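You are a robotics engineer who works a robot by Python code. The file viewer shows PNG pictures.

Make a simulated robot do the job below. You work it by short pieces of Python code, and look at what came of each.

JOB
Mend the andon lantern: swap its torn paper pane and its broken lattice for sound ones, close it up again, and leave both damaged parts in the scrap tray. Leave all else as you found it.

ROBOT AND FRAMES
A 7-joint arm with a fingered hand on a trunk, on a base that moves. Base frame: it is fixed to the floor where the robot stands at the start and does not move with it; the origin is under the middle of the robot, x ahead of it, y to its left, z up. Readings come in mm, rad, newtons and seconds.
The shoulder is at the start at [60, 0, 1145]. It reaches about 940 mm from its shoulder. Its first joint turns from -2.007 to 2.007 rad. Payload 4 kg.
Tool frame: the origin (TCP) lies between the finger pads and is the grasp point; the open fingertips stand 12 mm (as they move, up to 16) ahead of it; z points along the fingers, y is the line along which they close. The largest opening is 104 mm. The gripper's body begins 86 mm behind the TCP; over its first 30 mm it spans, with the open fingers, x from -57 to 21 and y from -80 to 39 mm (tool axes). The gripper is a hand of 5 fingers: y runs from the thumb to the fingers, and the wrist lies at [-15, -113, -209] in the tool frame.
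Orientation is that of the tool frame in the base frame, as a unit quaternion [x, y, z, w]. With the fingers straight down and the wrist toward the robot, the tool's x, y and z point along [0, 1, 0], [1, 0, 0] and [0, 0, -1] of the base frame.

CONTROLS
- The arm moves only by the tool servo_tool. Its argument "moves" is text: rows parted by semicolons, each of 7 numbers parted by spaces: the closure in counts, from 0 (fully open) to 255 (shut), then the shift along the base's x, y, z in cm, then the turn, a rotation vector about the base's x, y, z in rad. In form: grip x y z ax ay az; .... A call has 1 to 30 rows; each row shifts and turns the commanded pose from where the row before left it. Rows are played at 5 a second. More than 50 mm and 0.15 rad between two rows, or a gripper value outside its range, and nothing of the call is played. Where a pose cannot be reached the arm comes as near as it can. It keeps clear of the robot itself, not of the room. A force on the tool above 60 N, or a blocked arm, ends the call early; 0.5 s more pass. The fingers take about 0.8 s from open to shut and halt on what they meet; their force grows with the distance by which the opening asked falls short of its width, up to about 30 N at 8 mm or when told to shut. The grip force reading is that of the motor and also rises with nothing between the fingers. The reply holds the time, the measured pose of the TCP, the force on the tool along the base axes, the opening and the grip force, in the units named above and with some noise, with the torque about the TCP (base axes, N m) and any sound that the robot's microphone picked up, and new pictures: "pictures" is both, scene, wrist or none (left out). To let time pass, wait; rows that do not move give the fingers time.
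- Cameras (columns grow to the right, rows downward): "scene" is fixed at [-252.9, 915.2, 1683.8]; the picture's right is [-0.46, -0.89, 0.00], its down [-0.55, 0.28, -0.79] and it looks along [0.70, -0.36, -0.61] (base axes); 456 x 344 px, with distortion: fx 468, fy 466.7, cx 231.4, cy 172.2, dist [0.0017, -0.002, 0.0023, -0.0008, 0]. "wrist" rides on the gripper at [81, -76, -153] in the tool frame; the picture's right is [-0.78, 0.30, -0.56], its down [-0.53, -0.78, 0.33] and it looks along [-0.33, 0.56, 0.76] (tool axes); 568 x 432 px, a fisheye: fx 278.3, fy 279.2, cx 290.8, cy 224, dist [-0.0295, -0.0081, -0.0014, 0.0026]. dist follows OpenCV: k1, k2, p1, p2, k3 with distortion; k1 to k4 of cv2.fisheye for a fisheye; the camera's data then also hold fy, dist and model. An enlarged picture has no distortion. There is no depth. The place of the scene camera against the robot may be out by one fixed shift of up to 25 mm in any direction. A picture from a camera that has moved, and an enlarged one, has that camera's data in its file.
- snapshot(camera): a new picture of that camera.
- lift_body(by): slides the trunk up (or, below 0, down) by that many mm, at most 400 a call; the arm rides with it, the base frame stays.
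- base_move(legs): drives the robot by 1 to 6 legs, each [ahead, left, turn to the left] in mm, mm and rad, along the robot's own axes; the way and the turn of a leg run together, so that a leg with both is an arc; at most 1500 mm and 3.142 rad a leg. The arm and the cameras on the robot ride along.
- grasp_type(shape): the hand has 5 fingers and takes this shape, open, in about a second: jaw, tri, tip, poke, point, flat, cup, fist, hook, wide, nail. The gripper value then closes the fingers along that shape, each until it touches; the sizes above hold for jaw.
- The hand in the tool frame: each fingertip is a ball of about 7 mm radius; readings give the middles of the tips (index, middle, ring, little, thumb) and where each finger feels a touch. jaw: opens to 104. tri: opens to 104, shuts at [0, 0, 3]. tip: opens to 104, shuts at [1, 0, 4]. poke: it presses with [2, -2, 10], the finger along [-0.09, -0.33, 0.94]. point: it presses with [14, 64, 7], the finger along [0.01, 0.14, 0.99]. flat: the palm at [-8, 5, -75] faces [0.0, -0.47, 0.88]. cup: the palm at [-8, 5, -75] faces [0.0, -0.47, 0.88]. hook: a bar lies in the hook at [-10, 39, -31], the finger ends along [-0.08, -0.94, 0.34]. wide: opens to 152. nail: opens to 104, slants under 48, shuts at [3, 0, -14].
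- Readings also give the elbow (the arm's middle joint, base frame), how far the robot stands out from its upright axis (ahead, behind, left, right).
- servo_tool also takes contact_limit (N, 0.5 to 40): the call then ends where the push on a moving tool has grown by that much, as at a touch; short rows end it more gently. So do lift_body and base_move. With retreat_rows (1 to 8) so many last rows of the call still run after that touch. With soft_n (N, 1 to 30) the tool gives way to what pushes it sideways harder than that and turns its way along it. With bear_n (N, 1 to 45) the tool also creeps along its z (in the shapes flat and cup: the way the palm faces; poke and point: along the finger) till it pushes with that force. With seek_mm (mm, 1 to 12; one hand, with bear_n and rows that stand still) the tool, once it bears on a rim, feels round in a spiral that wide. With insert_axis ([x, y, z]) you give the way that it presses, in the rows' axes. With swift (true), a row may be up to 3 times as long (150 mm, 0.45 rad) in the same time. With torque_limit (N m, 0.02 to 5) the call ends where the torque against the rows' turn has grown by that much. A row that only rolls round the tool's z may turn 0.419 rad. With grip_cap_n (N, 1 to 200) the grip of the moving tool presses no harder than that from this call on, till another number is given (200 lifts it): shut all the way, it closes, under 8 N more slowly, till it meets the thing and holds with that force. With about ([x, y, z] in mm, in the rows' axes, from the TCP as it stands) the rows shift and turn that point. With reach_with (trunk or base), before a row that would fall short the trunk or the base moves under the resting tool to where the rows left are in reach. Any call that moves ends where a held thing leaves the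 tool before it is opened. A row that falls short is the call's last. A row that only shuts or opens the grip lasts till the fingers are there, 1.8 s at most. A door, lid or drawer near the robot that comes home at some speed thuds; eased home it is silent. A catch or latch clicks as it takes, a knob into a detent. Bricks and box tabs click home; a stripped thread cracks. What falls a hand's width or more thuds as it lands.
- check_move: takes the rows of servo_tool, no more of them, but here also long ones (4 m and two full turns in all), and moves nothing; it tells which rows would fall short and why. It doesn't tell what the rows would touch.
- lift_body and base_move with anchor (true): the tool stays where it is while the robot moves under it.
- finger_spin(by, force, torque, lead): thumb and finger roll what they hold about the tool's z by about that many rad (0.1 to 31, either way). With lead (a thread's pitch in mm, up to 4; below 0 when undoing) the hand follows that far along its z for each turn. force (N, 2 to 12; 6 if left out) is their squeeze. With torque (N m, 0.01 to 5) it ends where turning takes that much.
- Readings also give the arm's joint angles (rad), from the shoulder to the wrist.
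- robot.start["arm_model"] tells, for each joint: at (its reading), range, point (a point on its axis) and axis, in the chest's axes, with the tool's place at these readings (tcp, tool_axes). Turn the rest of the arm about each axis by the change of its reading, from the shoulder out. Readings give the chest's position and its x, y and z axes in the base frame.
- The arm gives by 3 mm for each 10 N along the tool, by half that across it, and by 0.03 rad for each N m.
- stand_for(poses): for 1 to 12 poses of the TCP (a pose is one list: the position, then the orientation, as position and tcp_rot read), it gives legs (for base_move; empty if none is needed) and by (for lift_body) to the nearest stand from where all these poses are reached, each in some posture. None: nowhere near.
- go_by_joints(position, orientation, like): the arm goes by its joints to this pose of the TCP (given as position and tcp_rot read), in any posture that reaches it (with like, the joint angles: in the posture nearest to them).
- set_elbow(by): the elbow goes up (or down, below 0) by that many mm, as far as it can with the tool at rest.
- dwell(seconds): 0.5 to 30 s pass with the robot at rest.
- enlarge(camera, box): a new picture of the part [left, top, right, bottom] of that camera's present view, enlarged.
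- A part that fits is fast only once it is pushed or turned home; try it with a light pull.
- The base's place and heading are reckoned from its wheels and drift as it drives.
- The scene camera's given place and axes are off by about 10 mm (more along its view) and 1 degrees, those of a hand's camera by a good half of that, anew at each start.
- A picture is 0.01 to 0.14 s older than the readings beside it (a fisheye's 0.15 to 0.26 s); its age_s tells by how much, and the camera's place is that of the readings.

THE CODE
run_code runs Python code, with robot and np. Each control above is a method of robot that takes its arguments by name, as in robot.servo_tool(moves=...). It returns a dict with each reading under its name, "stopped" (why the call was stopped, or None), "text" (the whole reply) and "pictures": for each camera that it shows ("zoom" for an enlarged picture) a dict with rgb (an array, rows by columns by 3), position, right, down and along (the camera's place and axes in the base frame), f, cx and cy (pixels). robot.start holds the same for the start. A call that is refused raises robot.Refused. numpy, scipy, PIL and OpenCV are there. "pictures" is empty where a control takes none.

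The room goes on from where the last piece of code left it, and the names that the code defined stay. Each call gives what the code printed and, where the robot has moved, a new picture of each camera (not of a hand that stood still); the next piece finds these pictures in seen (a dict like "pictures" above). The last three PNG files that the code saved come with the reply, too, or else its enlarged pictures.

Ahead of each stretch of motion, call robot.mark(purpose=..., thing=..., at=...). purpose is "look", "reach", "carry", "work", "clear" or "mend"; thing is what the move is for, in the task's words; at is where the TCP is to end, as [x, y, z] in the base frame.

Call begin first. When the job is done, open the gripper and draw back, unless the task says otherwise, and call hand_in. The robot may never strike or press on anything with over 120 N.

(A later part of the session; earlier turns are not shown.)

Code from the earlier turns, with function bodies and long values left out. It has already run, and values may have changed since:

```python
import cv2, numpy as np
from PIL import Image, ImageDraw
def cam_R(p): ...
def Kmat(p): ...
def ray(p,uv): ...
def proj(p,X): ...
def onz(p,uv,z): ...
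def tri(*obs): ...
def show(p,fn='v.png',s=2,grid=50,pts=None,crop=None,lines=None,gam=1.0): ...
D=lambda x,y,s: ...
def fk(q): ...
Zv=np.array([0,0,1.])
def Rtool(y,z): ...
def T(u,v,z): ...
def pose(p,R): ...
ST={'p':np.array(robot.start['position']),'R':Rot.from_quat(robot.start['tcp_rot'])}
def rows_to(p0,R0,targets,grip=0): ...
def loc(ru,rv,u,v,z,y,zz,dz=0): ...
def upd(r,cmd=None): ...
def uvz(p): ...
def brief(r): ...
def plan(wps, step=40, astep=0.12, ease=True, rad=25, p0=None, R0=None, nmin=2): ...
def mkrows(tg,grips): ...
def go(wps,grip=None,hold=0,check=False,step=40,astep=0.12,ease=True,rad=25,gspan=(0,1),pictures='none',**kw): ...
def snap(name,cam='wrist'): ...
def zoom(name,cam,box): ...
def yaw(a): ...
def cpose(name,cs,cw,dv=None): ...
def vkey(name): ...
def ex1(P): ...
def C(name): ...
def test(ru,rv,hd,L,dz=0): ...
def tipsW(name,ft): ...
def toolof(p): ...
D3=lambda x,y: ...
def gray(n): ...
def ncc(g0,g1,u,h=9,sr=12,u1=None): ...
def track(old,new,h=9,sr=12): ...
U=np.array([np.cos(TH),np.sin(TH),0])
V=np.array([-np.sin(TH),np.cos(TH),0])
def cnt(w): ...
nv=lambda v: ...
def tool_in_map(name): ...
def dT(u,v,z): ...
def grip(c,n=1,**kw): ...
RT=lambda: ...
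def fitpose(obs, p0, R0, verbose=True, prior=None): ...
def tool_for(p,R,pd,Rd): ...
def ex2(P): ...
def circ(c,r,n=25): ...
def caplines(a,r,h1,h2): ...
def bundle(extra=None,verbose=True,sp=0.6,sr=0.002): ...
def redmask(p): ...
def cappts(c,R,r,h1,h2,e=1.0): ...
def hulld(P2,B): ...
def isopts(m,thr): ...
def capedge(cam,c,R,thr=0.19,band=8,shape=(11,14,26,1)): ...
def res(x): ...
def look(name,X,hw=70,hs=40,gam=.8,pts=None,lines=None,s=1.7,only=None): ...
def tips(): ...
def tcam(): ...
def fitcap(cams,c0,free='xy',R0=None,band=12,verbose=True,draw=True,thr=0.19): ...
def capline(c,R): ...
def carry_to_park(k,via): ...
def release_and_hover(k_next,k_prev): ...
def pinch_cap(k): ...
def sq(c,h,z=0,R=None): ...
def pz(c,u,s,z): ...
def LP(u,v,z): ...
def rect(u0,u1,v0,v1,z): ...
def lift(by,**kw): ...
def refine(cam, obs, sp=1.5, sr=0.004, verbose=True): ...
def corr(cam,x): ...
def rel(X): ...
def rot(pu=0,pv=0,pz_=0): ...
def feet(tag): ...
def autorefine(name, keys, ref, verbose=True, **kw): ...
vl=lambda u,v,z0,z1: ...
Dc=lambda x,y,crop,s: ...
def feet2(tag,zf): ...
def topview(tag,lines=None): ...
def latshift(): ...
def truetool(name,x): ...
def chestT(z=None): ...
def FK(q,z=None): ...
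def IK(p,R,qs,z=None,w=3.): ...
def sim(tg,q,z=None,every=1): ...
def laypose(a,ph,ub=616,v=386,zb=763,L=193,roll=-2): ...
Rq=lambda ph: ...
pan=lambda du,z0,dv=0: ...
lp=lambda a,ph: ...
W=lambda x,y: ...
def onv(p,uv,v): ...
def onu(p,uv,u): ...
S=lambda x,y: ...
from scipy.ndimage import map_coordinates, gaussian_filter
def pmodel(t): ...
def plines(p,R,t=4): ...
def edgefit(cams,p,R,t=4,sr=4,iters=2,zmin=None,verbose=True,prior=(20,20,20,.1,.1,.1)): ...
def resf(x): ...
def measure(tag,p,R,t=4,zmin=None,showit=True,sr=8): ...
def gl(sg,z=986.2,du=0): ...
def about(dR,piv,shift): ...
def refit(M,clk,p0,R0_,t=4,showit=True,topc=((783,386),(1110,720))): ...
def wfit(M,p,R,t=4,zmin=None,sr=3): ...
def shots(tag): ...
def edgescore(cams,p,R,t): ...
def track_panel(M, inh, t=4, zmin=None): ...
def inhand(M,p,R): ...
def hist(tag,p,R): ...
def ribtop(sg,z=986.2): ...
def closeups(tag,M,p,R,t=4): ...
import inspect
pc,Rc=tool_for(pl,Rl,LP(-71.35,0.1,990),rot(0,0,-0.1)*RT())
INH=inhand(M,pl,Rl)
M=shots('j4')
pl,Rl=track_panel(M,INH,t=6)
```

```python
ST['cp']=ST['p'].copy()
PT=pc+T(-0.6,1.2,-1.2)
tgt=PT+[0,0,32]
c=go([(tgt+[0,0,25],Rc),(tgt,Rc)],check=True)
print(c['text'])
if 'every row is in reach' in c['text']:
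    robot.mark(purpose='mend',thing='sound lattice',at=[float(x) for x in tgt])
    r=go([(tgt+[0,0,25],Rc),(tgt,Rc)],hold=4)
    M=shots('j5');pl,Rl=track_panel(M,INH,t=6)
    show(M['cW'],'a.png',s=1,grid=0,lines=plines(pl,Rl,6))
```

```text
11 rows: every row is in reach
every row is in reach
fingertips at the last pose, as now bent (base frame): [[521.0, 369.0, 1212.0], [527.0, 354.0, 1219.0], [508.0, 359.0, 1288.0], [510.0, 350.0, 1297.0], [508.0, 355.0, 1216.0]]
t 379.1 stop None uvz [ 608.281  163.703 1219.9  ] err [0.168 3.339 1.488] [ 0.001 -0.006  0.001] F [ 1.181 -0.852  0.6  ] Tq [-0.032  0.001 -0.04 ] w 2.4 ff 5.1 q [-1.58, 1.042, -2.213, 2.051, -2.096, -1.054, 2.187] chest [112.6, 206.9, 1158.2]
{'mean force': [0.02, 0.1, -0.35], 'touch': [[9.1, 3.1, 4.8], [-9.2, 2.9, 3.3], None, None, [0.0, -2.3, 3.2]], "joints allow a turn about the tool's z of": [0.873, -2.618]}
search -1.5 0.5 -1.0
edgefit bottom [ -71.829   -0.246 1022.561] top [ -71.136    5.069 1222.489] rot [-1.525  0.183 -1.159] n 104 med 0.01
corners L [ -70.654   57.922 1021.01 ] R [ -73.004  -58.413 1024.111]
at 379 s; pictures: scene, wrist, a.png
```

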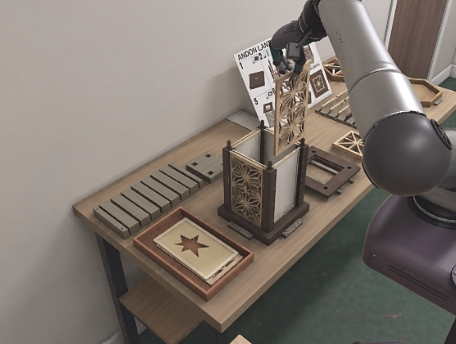

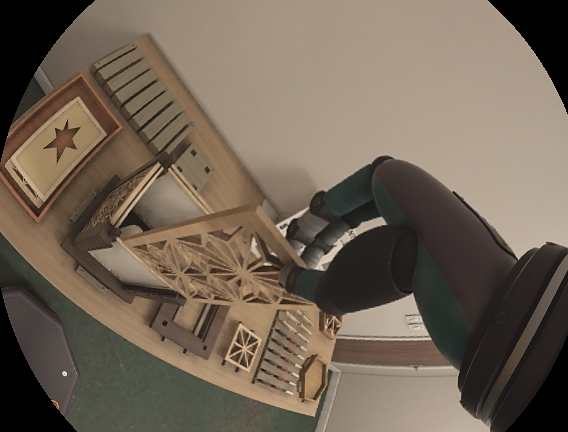

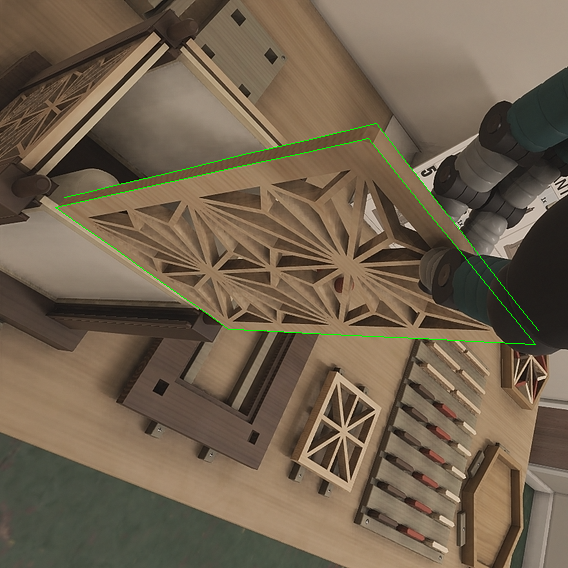

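```python
INH=inhand(M,pl,Rl)
Rd=rot(0,0,-0.15)*RT()
pa,Ra=tool_for(pl,Rl,LP(-71.35,0.1,1014),Rd)
pc,Rc=tool_for(pl,Rl,LP(-71.35,0.1,990.5),Rd)
print(uvz(pa),uvz(pc))
assert np.linalg.norm(pc-ST['cp'])<45
robot.mark(purpose='carry',thing='sound lattice',at=[float(x) for x in pc])
r=go([(pa,Ra),(pc,Rc)],step=10,rad=4,hold=4)
M=shots('j6');pl,Rl=track_panel(M,INH,t=6);closeups('j6',M,pl,Rl,6)
```

```text
[ 607.877  155.506 1209.979] [ 607.877  155.506 1186.479]
t 381.3 stop None uvz [ 606.329  157.71  1186.6  ] err [-1.548  2.204  0.121] [ 0.    -0.01  -0.001] F [ 0.632 -0.016 -0.2  ] Tq [ 0.009 -0.003 -0.01 ] w 2.4 ff 5.0 q [-1.592, 1.019, -2.155, 2.138, -2.023, -0.969, 2.122] chest [113.2, 205.1, 1158.4]
{'mean force': [0.12, -0.1, -0.34], 'touch': [[9.8, 3.2, 3.1], [-9.4, 3.0, 3.8], None, None, [0.2, -3.0, 2.6]], "joints allow a turn about the tool's z of": [0.873, -5.585]}
search 0.0 0.0 0.0
edgefit bottom [-70.911  -0.54  989.935] top [ -71.994   -0.213 1189.932] rot [-0.093 -0.31  -0.15 ] n 113 med 0.02
corners L [-70.758  57.66  989.841] R [-71.064 -58.74  990.029]
at 381 s; pictures: scene, wrist, a.png, b.png
```

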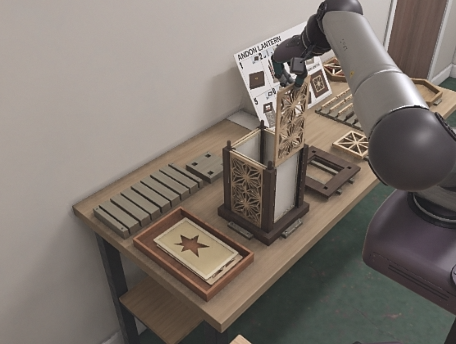

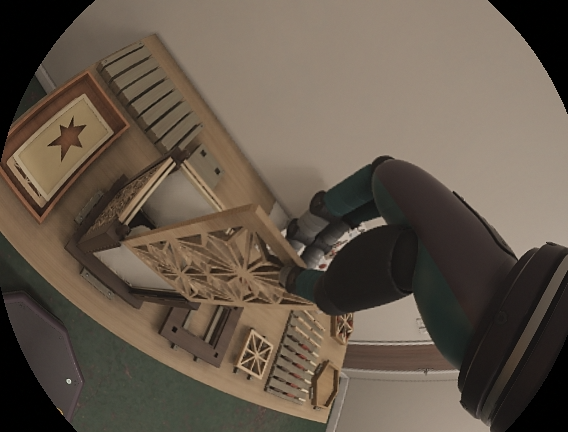

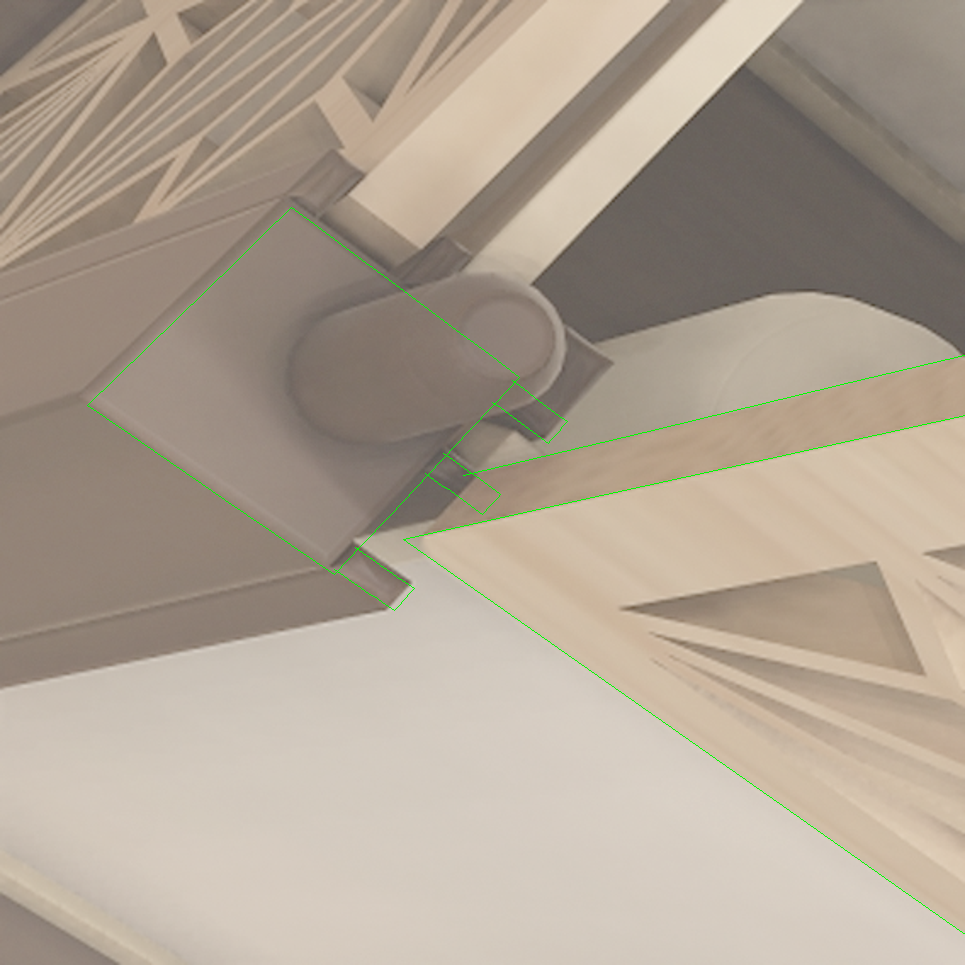

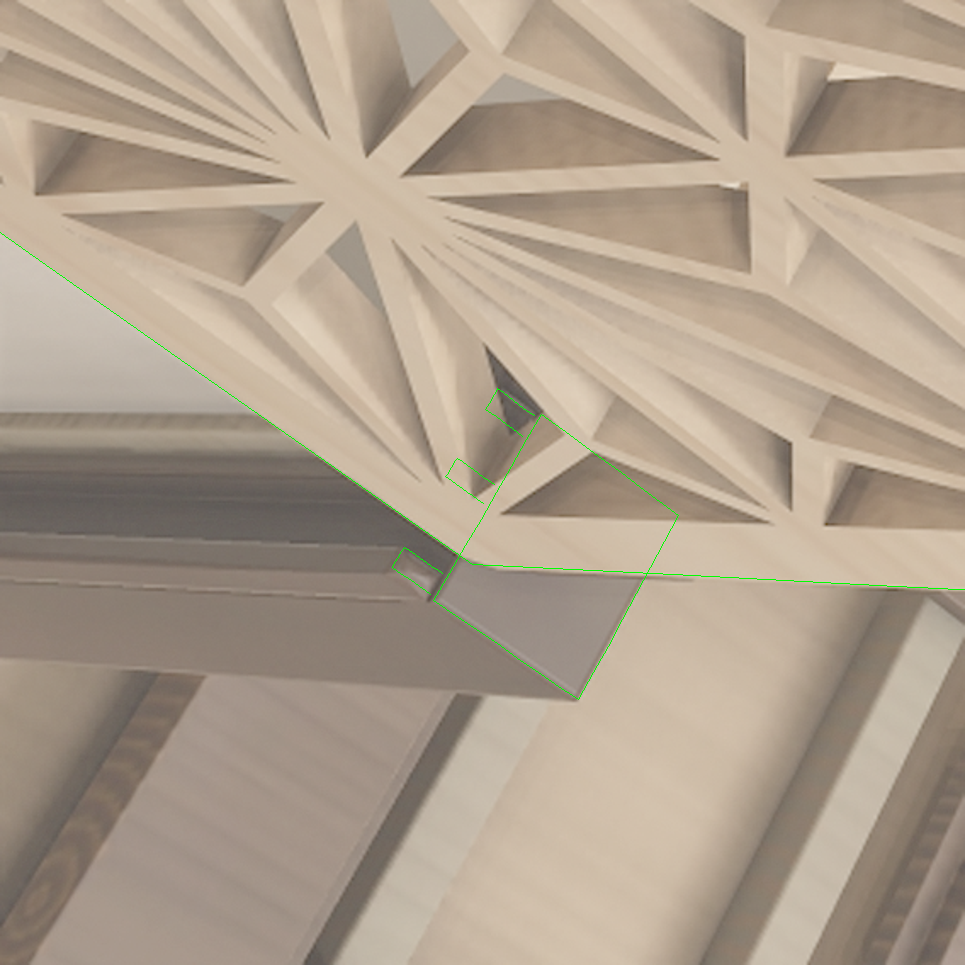

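```python
INH=inhand(M,pl,Rl)
tgt=dT(-0.45,0.6,-1.2)
assert np.linalg.norm(tgt-ST['cp'])<3
r=go([(tgt,ST['cR'])],hold=3)
M=shots('j7');pl,Rl=track_panel(M,INH,t=6);closeups('j7',M,pl,Rl,6)
```

```text
t 382.5 stop None uvz [ 606.721  158.207 1185.1  ] err [-0.706  2.1   -0.179] [ 0.    -0.01  -0.001] F [-0.478 -0.146 -0.8  ] Tq [-0.013 -0.006 -0.03 ] w 1.6 ff 4.6 q [-1.595, 1.023, -2.154, 2.143, -2.021, -0.967, 2.121] chest [113.2, 205.1, 1158.4]
{'mean force': [-0.36, -0.06, -0.25], 'touch': [[9.2, 3.2, 4.2], [-8.7, 3.0, 4.0], None, None, [0.0, -3.2, 3.3]], "joints allow a turn about the tool's z of": [0.873, -5.585]}
search 0.0 0.0 0.0
edgefit bottom [-71.77   -0.692 988.343] top [ -72.942   -0.766 1188.34 ] rot [ 0.022 -0.336 -0.148] n 116 med 0.06
corners L [-71.619  57.508 988.366] R [-71.921 -58.891 988.321]
at 383 s; pictures: scene, wrist, a.png, b.png
```

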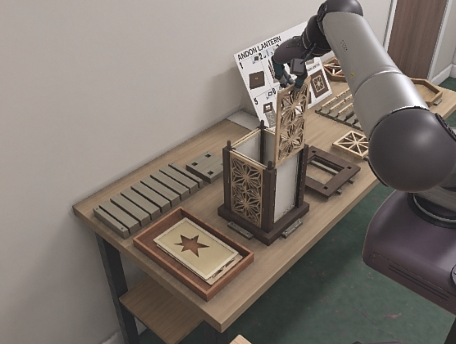

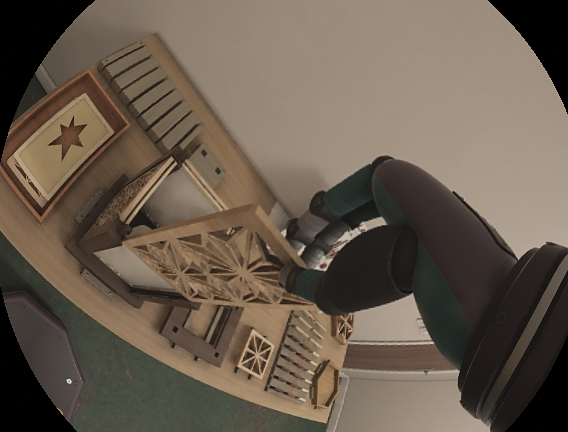

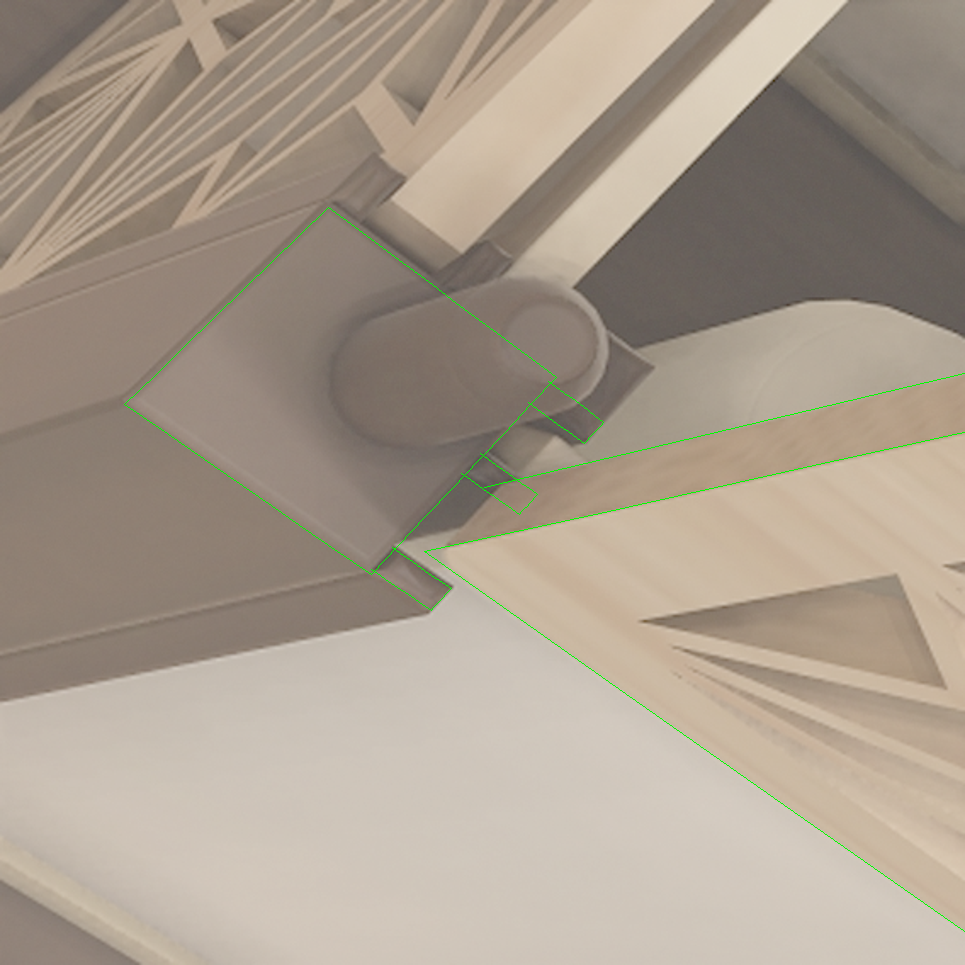

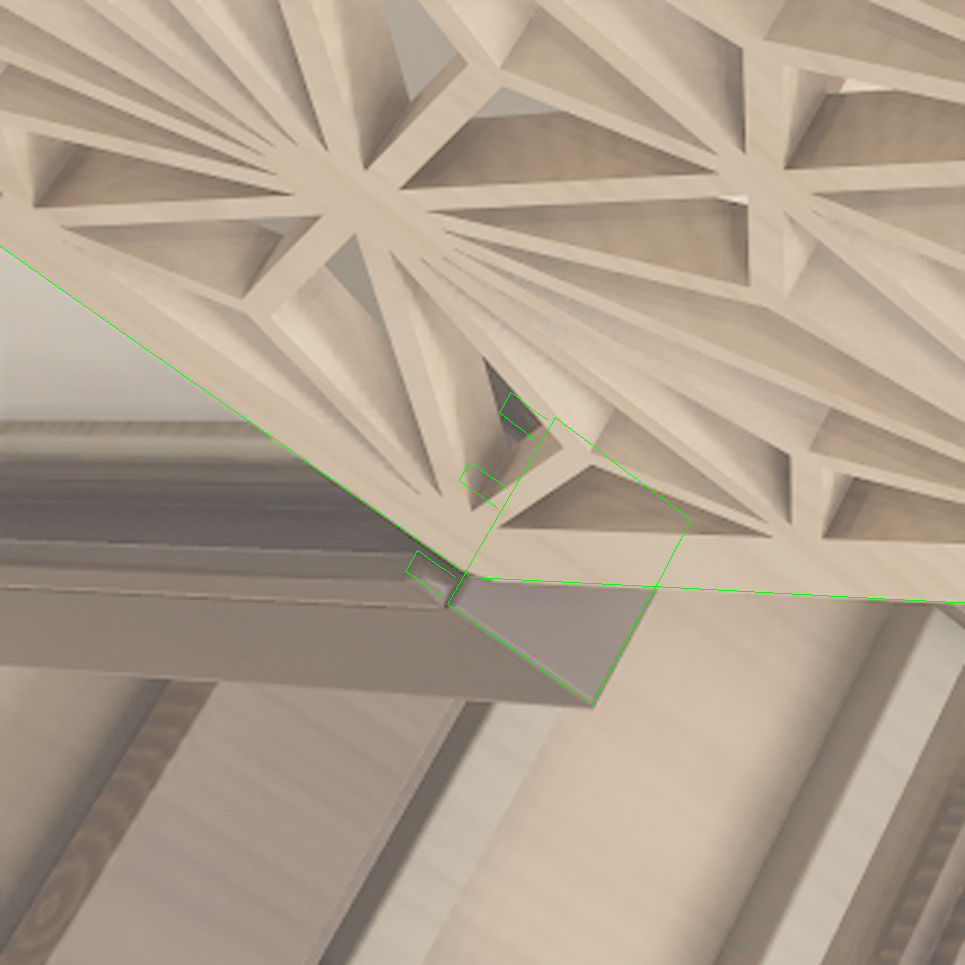

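```python
INH=inhand(M,pl,Rl)
robot.mark(purpose='carry',thing='sound lattice',at=[float(x) for x in dT(0,0,-182)])
r=lift(-8,contact_limit=2)
M=shots('j8');pl,Rl=track_panel(M,INH,t=6);closeups('j8',M,pl,Rl,6)
```

```text
t 383.8 stop the force on the tool changed by as much as was asked; the commanded pose is now the measured one uvz [ 607.089  157.755 1181.4  ] err [0. 0. 0.] [0. 0. 0.] F [1.024 0.481 0.4  ] Tq [ 0.009 -0.003  0.01 ] w 0.8 ff 4.7 q [-1.595, 1.019, -2.155, 2.14, -2.025, -0.969, 2.126] chest [113.5, 206.3, 1151.9]
{'touch': [[9.4, 2.6, 4.4], [-9.3, 2.8, 3.5], None, None, [-0.7, -3.4, 3.4]]}
search -3.5 2.0 3.0
edgefit bottom [-78.523 -10.745 984.653] top [ -72.113    0.196 1184.251] rot [-3.086  1.922  3.085] n 113 med 0.23
corners L [-81.706  47.286 981.574] R [-75.341 -68.776 987.732]
at 384 s; pictures: scene, wrist, a.png, b.png
```

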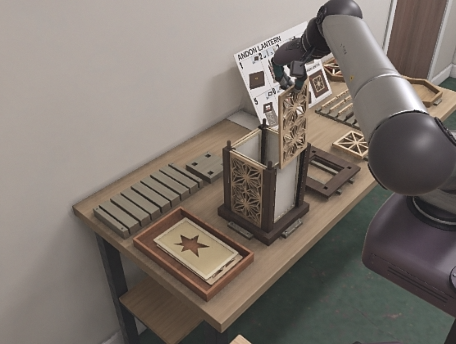

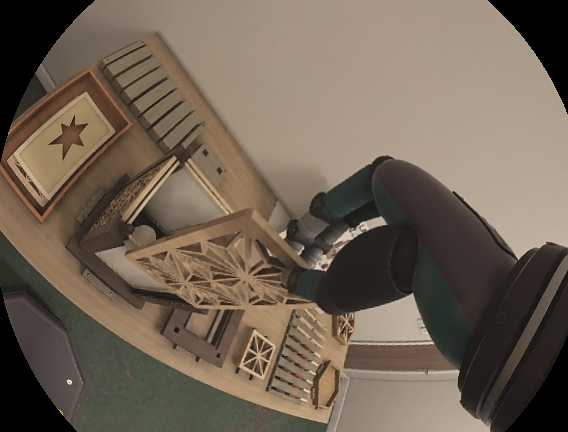

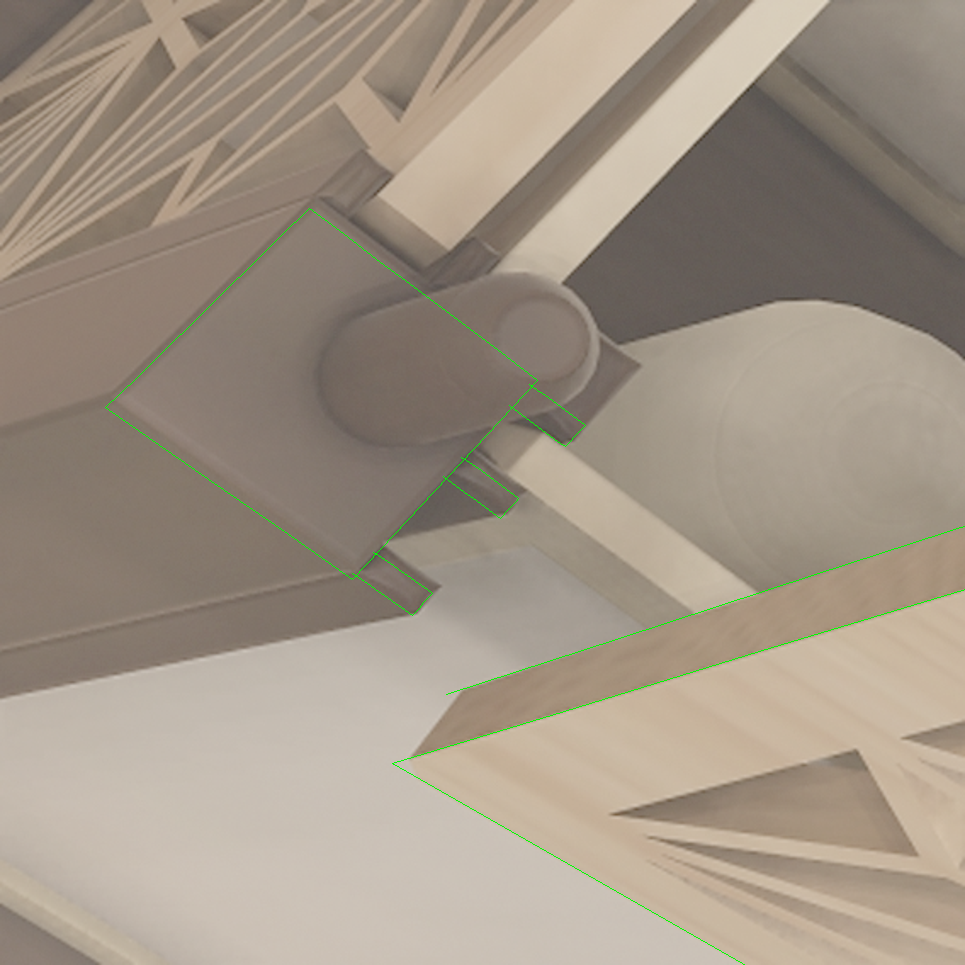

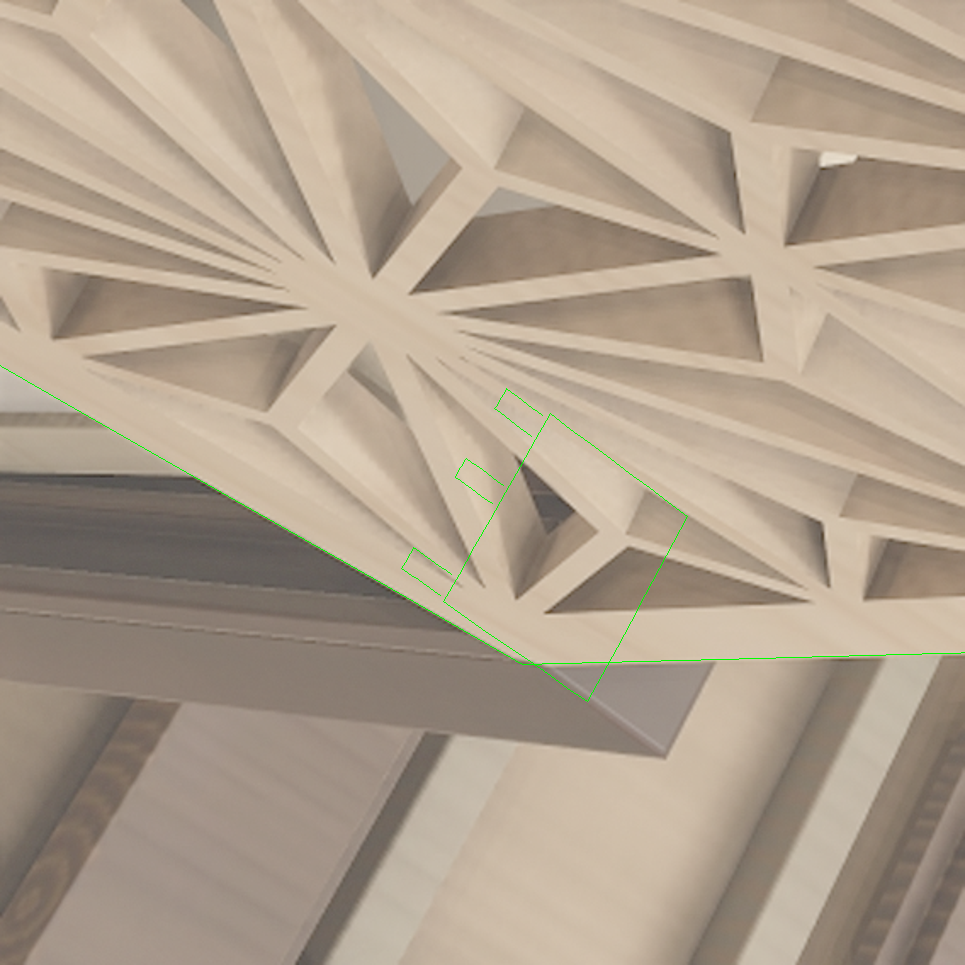

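```python
INH8=inhand(M,pl,Rl)
robot.mark(purpose='mend',thing='sound lattice',at=[float(x) for x in dT(0,0,11)])
r=lift(11)
r=robot.dwell(seconds=0.5)
M=shots('j9')
pa_,Ra_=track_panel(M,INH,t=6);pb_,Rb_=track_panel(M,INH8,t=6)
sa=edgescore([M['cW']],pa_,Ra_,6);sb=edgescore([M['cW']],pb_,Rb_,6);print(sa,sb)
pl,Rl=(pa_,Ra_) if sa>sb else (pb_,Rb_)
closeups('j9',M,pl,Rl,6);show(M['cW'],'c.png',s=1.5,grid=0,lines=plines(pl,Rl,6))
```

```text
t 384.6 stop None uvz [ 606.36   158.975 1191.5  ] err [-0.729  1.22  -0.9  ] [0. 0. 0.] F [-0.496  0.392 -0.2  ] Tq [0.016 0.015 0.   ] w 0.8 ff 5.3 q [-1.599, 1.023, -2.154, 2.143, -2.023, -0.965, 2.124] chest [113.8, 205.6, 1165.7]
{'touch': [[9.1, 3.0, 4.3], [-7.8, 3.0, 4.0], None, None, [-0.7, -2.4, 3.0]]}
search -2.5 1.5 2.0
edgefit bottom [-76.365  -7.636 995.107] top [ -72.549   -0.03  1194.926] rot [-2.158  1.137  2.282] n 112 med 0.04
corners L [-78.704  50.477 992.939] R [-74.026 -65.748 997.274]
search -2.5 -4.0 3.0
edgefit bottom [-64.694 -17.341 997.089] top [ -73.566   -0.696 1196.198] rot [-4.914 -2.274  6.435] n 84 med 0.03
corners L [-71.109  40.279 991.987] R [ -58.28   -74.961 1002.192]
938.9482998045684 939.9076370617646
at 385 s; pictures: scene, wrist, a.png, b.png, c.png
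```

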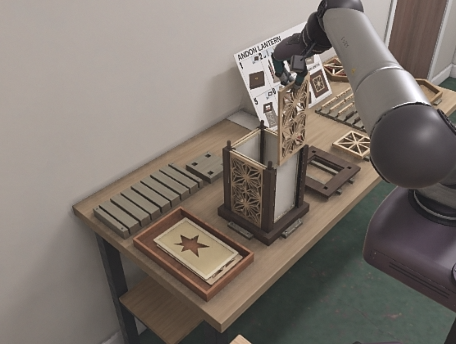

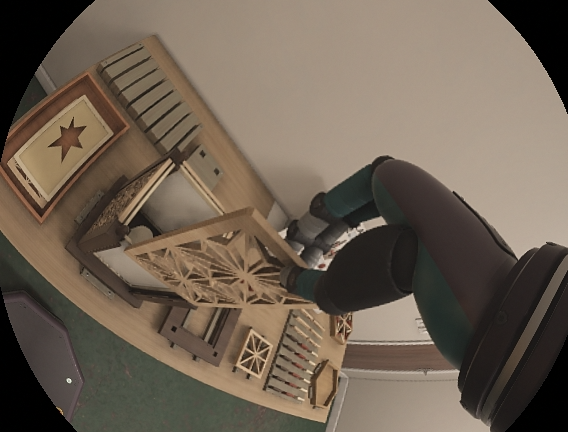

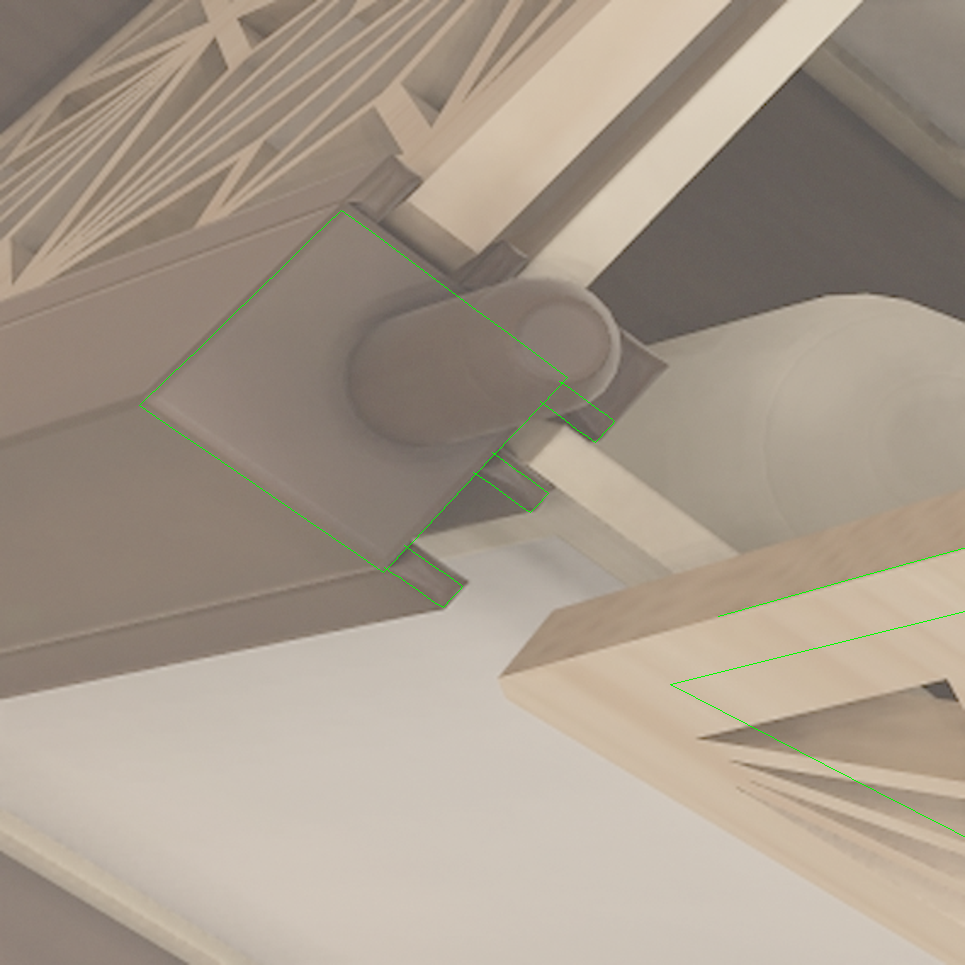

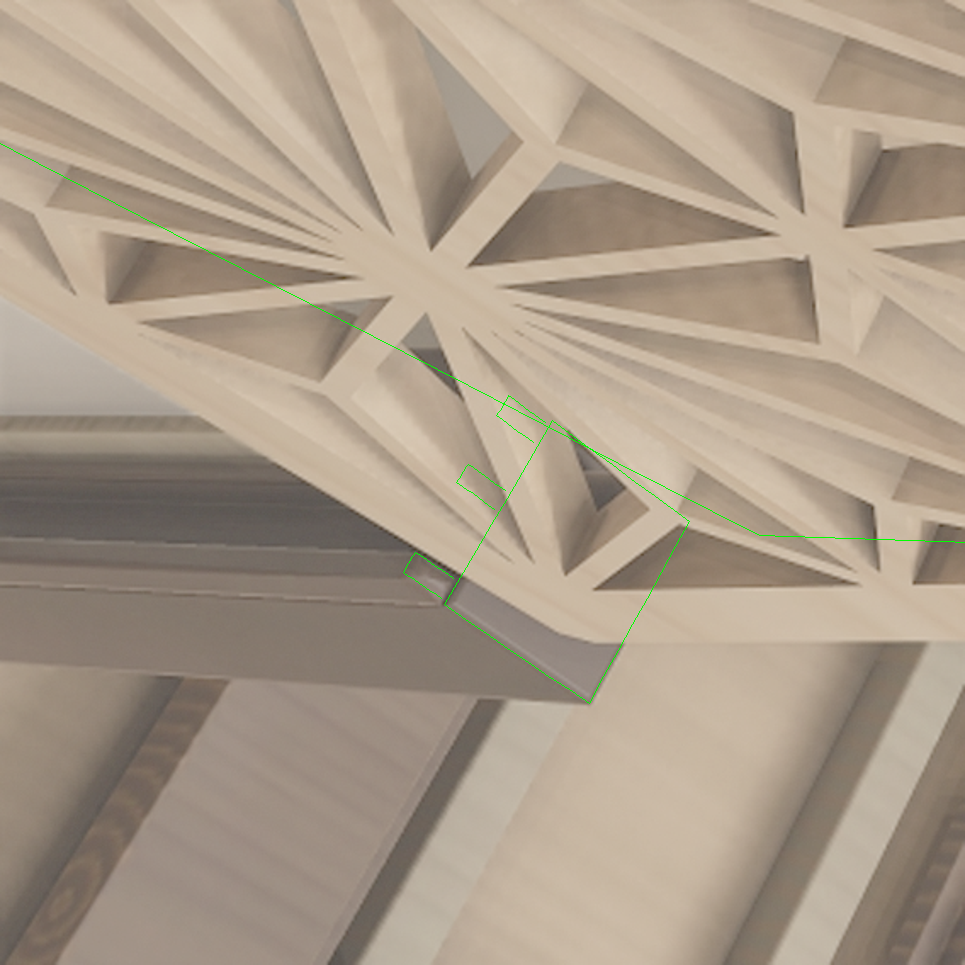

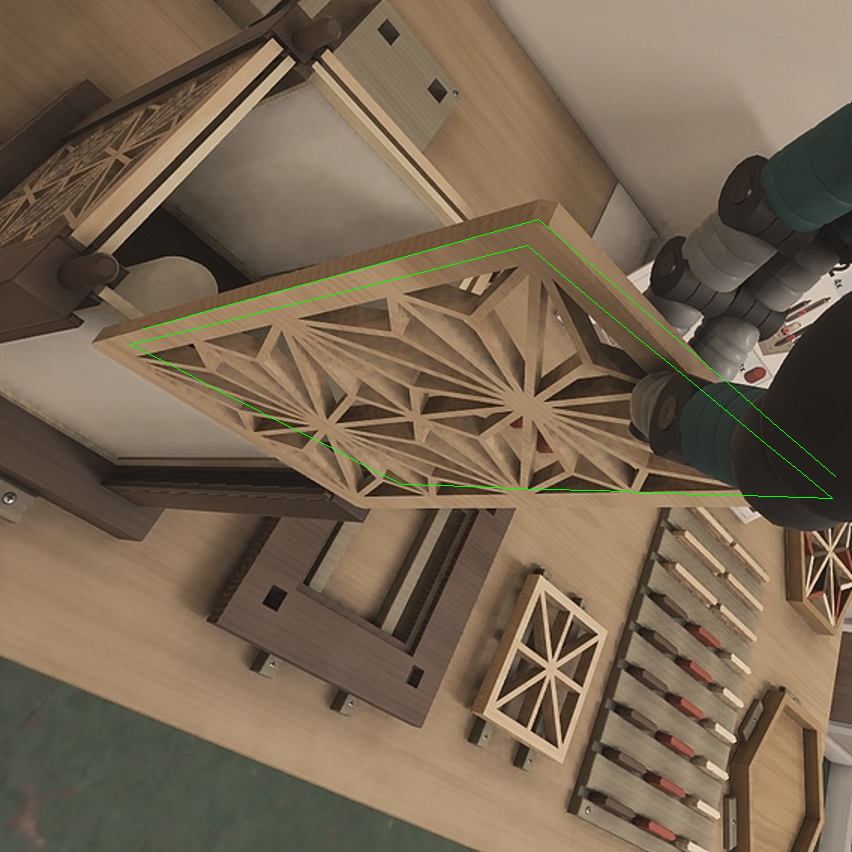

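```python
pl,Rl=pa_,Ra_
INH=inhand(M,pl,Rl)
Rd=rot(2.16,0,0)*Rl
pc,Rc=tool_for(pl,Rl,LP(rel(pl)[0],0.3,991),Rd)
print(uvz(pc),uvz(ST['cp']))
assert np.linalg.norm(pc-ST['cp'])<10
r=go([(pc,Rc)],step=3,hold=4)
M=shots('j10')
pl,Rl=track_panel(M,INH,t=6)
closeups('j10',M,pl,Rl,6);show(M['cW'],'c.png',s=1.2,grid=0,lines=plines(pl,Rl,6))
```

```text
[ 607.089  158.246 1188.609] [ 607.089  157.755 1192.4  ]
t 386.3 stop None uvz [ 606.358  160.145 1187.6  ] err [-0.731  1.899 -1.009] [0.001 0.002 0.001] F [-0.421  0.896 -0.5  ] Tq [0.001 0.032 0.03 ] w 0.8 ff 4.9 q [-1.593, 1.0, -2.15, 2.152, -2.004, -0.969, 2.119] chest [113.8, 205.6, 1165.5]
{'mean force': [-0.26, -0.1, -0.33], 'touch': [[9.2, 3.1, 4.0], [-7.9, 3.1, 3.9], None, None, [-0.7, -3.5, 3.3]], "joints allow a turn about the tool's z of": [0.873, -5.585]}
search 0.0 0.0 0.0
edgefit bottom [-76.699  -0.218 990.808] top [ -72.917    0.208 1190.771] rot [-0.1    1.086  2.341] n 112 med 0.02
corners L [-79.078  57.933 990.728] R [-74.321 -58.37  990.887]
at 386 s; pictures: scene, wrist, a.png, b.png, c.png
```

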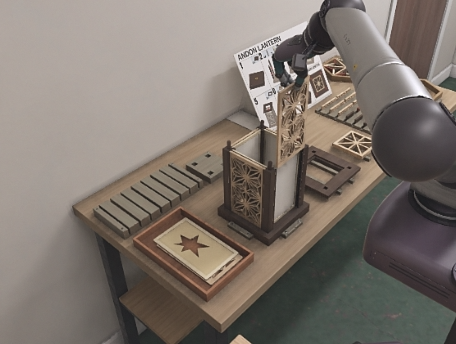

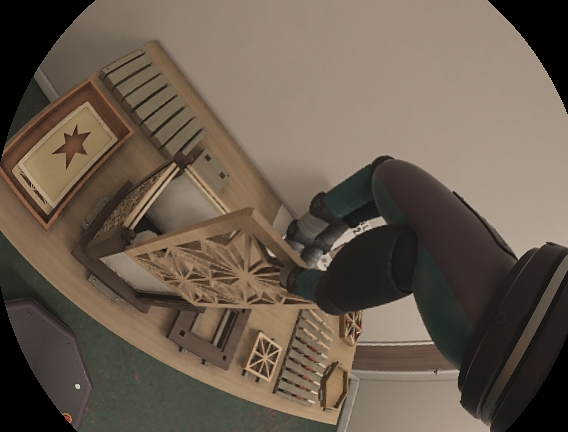

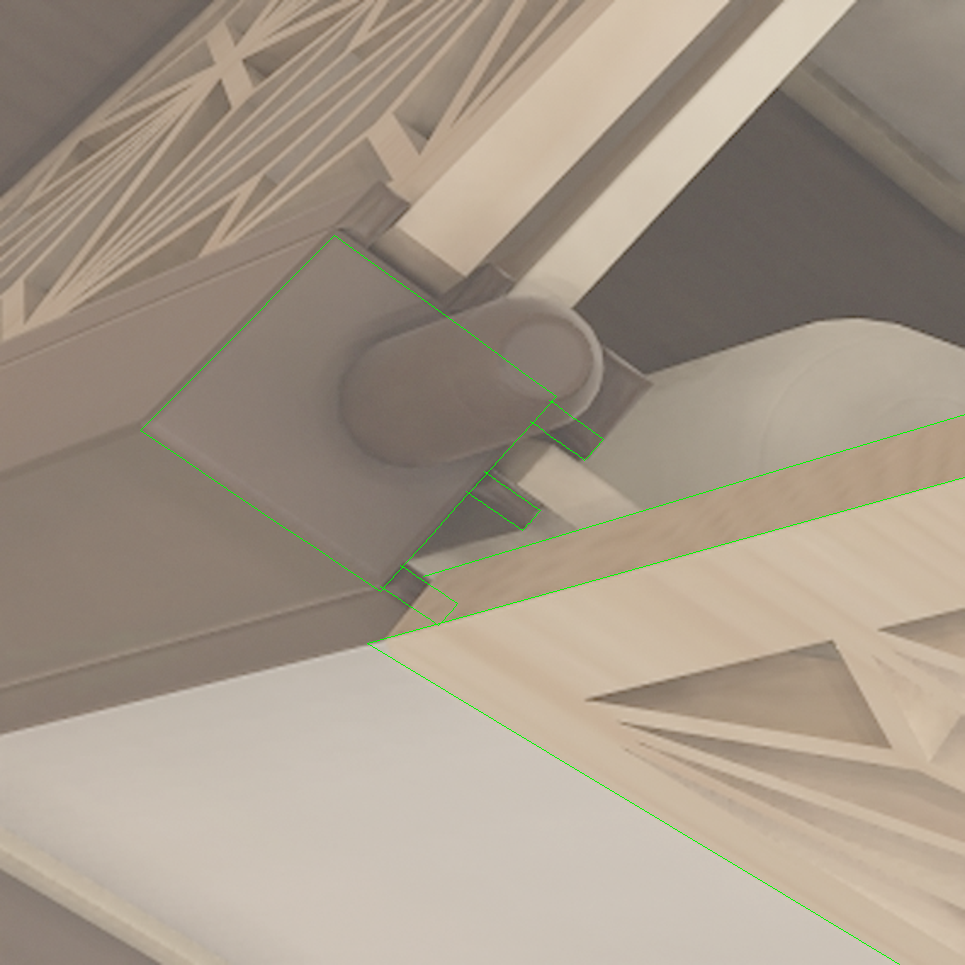

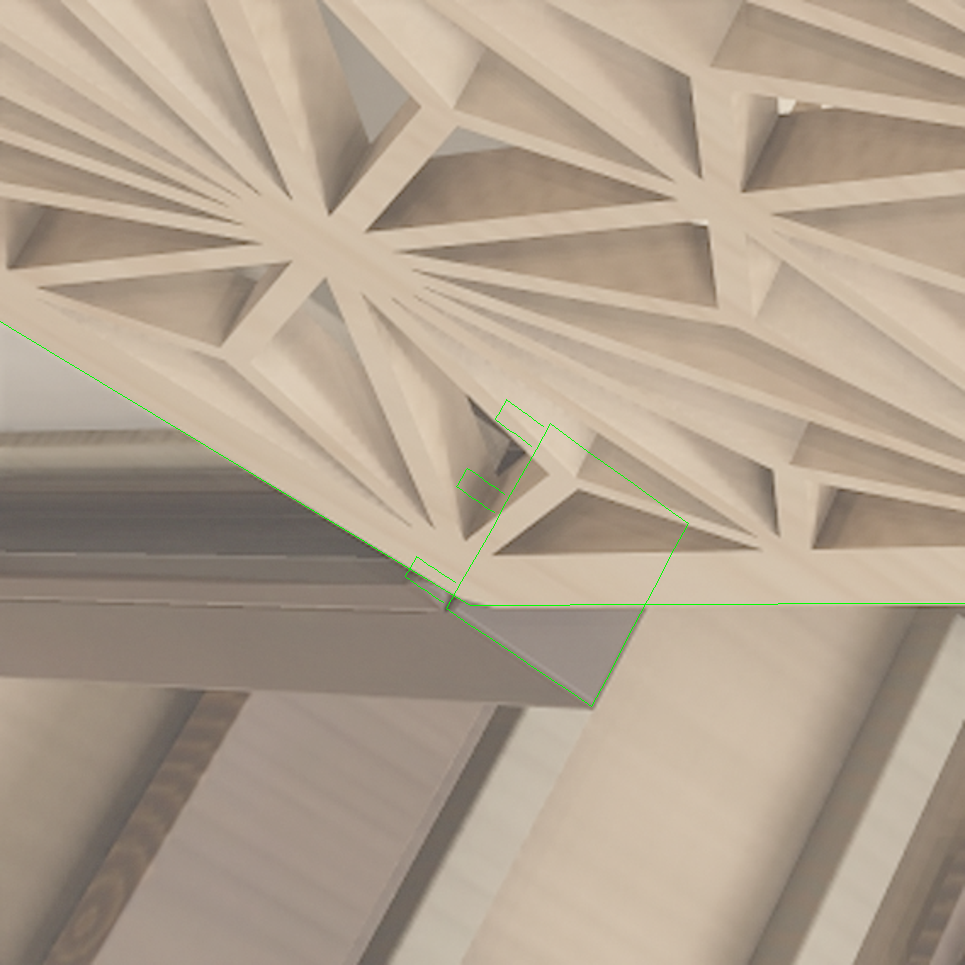

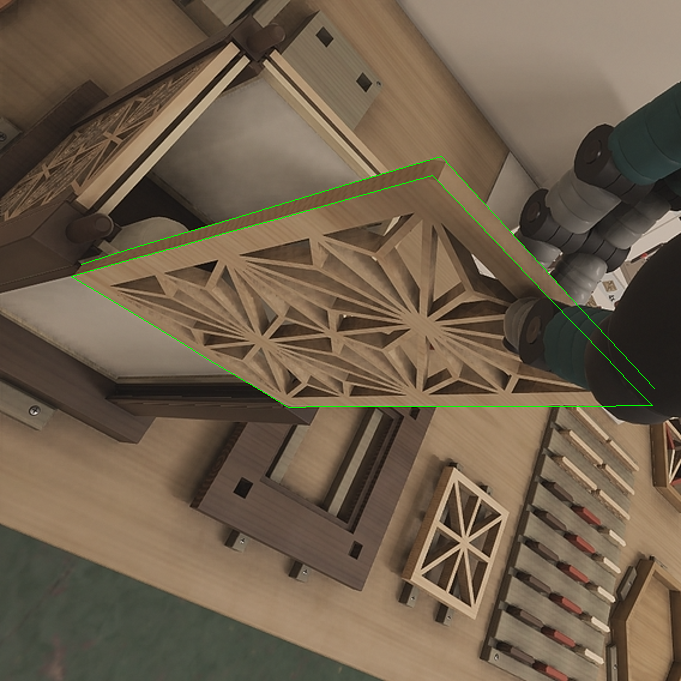

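```python
INH=inhand(M,pl,Rl)
print('cam',rel(np.array(M['cw']['position'])))
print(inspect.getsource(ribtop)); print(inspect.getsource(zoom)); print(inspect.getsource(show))
def prof(c,pts_fn,xs):
    G=gaussian_filter(c['rgb'].astype(float).mean(2),0.6)
    out=[]
    for x in xs:
        P=np.array(proj(c,pts_fn(x)));out.append(map_coordinates(G,[P[:,1],P[:,0]],order=1).mean())
    return np.array(out)
import matplotlib
```

```text
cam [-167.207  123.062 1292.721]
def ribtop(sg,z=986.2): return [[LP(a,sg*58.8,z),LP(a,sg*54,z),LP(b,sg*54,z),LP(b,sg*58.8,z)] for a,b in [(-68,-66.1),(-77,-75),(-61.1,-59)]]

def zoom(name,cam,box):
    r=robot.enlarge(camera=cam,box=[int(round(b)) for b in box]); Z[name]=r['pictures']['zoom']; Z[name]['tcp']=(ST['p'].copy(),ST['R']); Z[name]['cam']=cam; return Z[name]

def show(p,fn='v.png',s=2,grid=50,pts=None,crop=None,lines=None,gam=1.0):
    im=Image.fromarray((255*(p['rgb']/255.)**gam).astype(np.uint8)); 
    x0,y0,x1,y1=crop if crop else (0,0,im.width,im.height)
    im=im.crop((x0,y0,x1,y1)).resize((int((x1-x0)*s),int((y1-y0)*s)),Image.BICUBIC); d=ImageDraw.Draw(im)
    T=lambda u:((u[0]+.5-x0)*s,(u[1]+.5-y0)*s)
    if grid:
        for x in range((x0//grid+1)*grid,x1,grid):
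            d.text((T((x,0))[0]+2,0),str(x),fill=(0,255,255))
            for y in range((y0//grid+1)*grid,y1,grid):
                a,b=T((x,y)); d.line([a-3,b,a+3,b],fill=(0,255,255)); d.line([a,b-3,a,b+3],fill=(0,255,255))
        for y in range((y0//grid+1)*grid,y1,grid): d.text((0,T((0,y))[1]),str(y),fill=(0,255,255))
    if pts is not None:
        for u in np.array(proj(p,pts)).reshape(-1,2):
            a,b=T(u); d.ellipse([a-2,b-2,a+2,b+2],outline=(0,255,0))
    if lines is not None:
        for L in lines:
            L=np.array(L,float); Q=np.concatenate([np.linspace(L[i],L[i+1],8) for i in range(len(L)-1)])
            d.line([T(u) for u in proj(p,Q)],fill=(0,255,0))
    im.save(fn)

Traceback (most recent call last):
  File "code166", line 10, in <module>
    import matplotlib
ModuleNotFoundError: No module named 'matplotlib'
at 386 s; pictures: none, as the robot has not moved
```

```python
def rectv(c,fn_pt,xr,yr,s=40,gam=.5,grid=1,stretch=True):
    xs=np.arange(xr[0],xr[1],1/s);ys=np.arange(yr[1],yr[0],-1/s)
    X,Y=np.meshgrid(xs,ys);P=fn_pt(X.ravel(),Y.ravel());u=np.array(proj(c,P))
    im=np.stack([map_coordinates(c['rgb'][...,k].astype(float),[u[:,1],u[:,0]],order=3).reshape(X.shape) for k in range(3)],2).clip(0,255)
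    im=(im/255)**gam
    if stretch:
        lo,hi=np.percentile(im,1),np.percentile(im,stretch if stretch>1 else 99);im=((im-lo)/(hi-lo)).clip(0,1)
    I=Image.fromarray((255*im).astype(np.uint8));d=ImageDraw.Draw(I)
    for x in np.arange(np.ceil(xr[0]),xr[1],grid):
        a=(x-xr[0])*s
        for y in np.arange(np.ceil(yr[0]),yr[1],grid):
            b=(yr[1]-y)*s;d.point([a,b],fill=(0,255,255));d.point([a,b+1],fill=(0,255,255))
        if x%2==0:d.text((a-8,0),'%d'%x,fill=(0,255,0))
    for y in np.arange(np.ceil(yr[0]),yr[1],grid):
        if y%2==0:d.text((0,(yr[1]-y)*s-5),'%d'%y,fill=(0,255,0))
    return I
O=LP(0,0,0)
pz=lambda z:(lambda x,y:O+x[:,None]*U+y[:,None]*V+z*Zv)
pv_=lambda v:(lambda x,y:O+x[:,None]*U+v*V+y[:,None]*Zv)
cL=corr(C('j10a'),M['xw']);cR=corr(C('j10b'),M['xw'])
rectv(cL,pz(986.2),(-81,-56),(48,64),s=36,stretch=70).save('a.png')
rectv(cR,pv_(-54.6),(-82,-58),(955,990),s=26,stretch=60).save('b.png')
rectv(cR,pz(986.2),(-82,-68),(-64,-48),s=40,stretch=50).save('c.png')
```

```text
at 386 s; pictures: a.png, b.png, c.png
```

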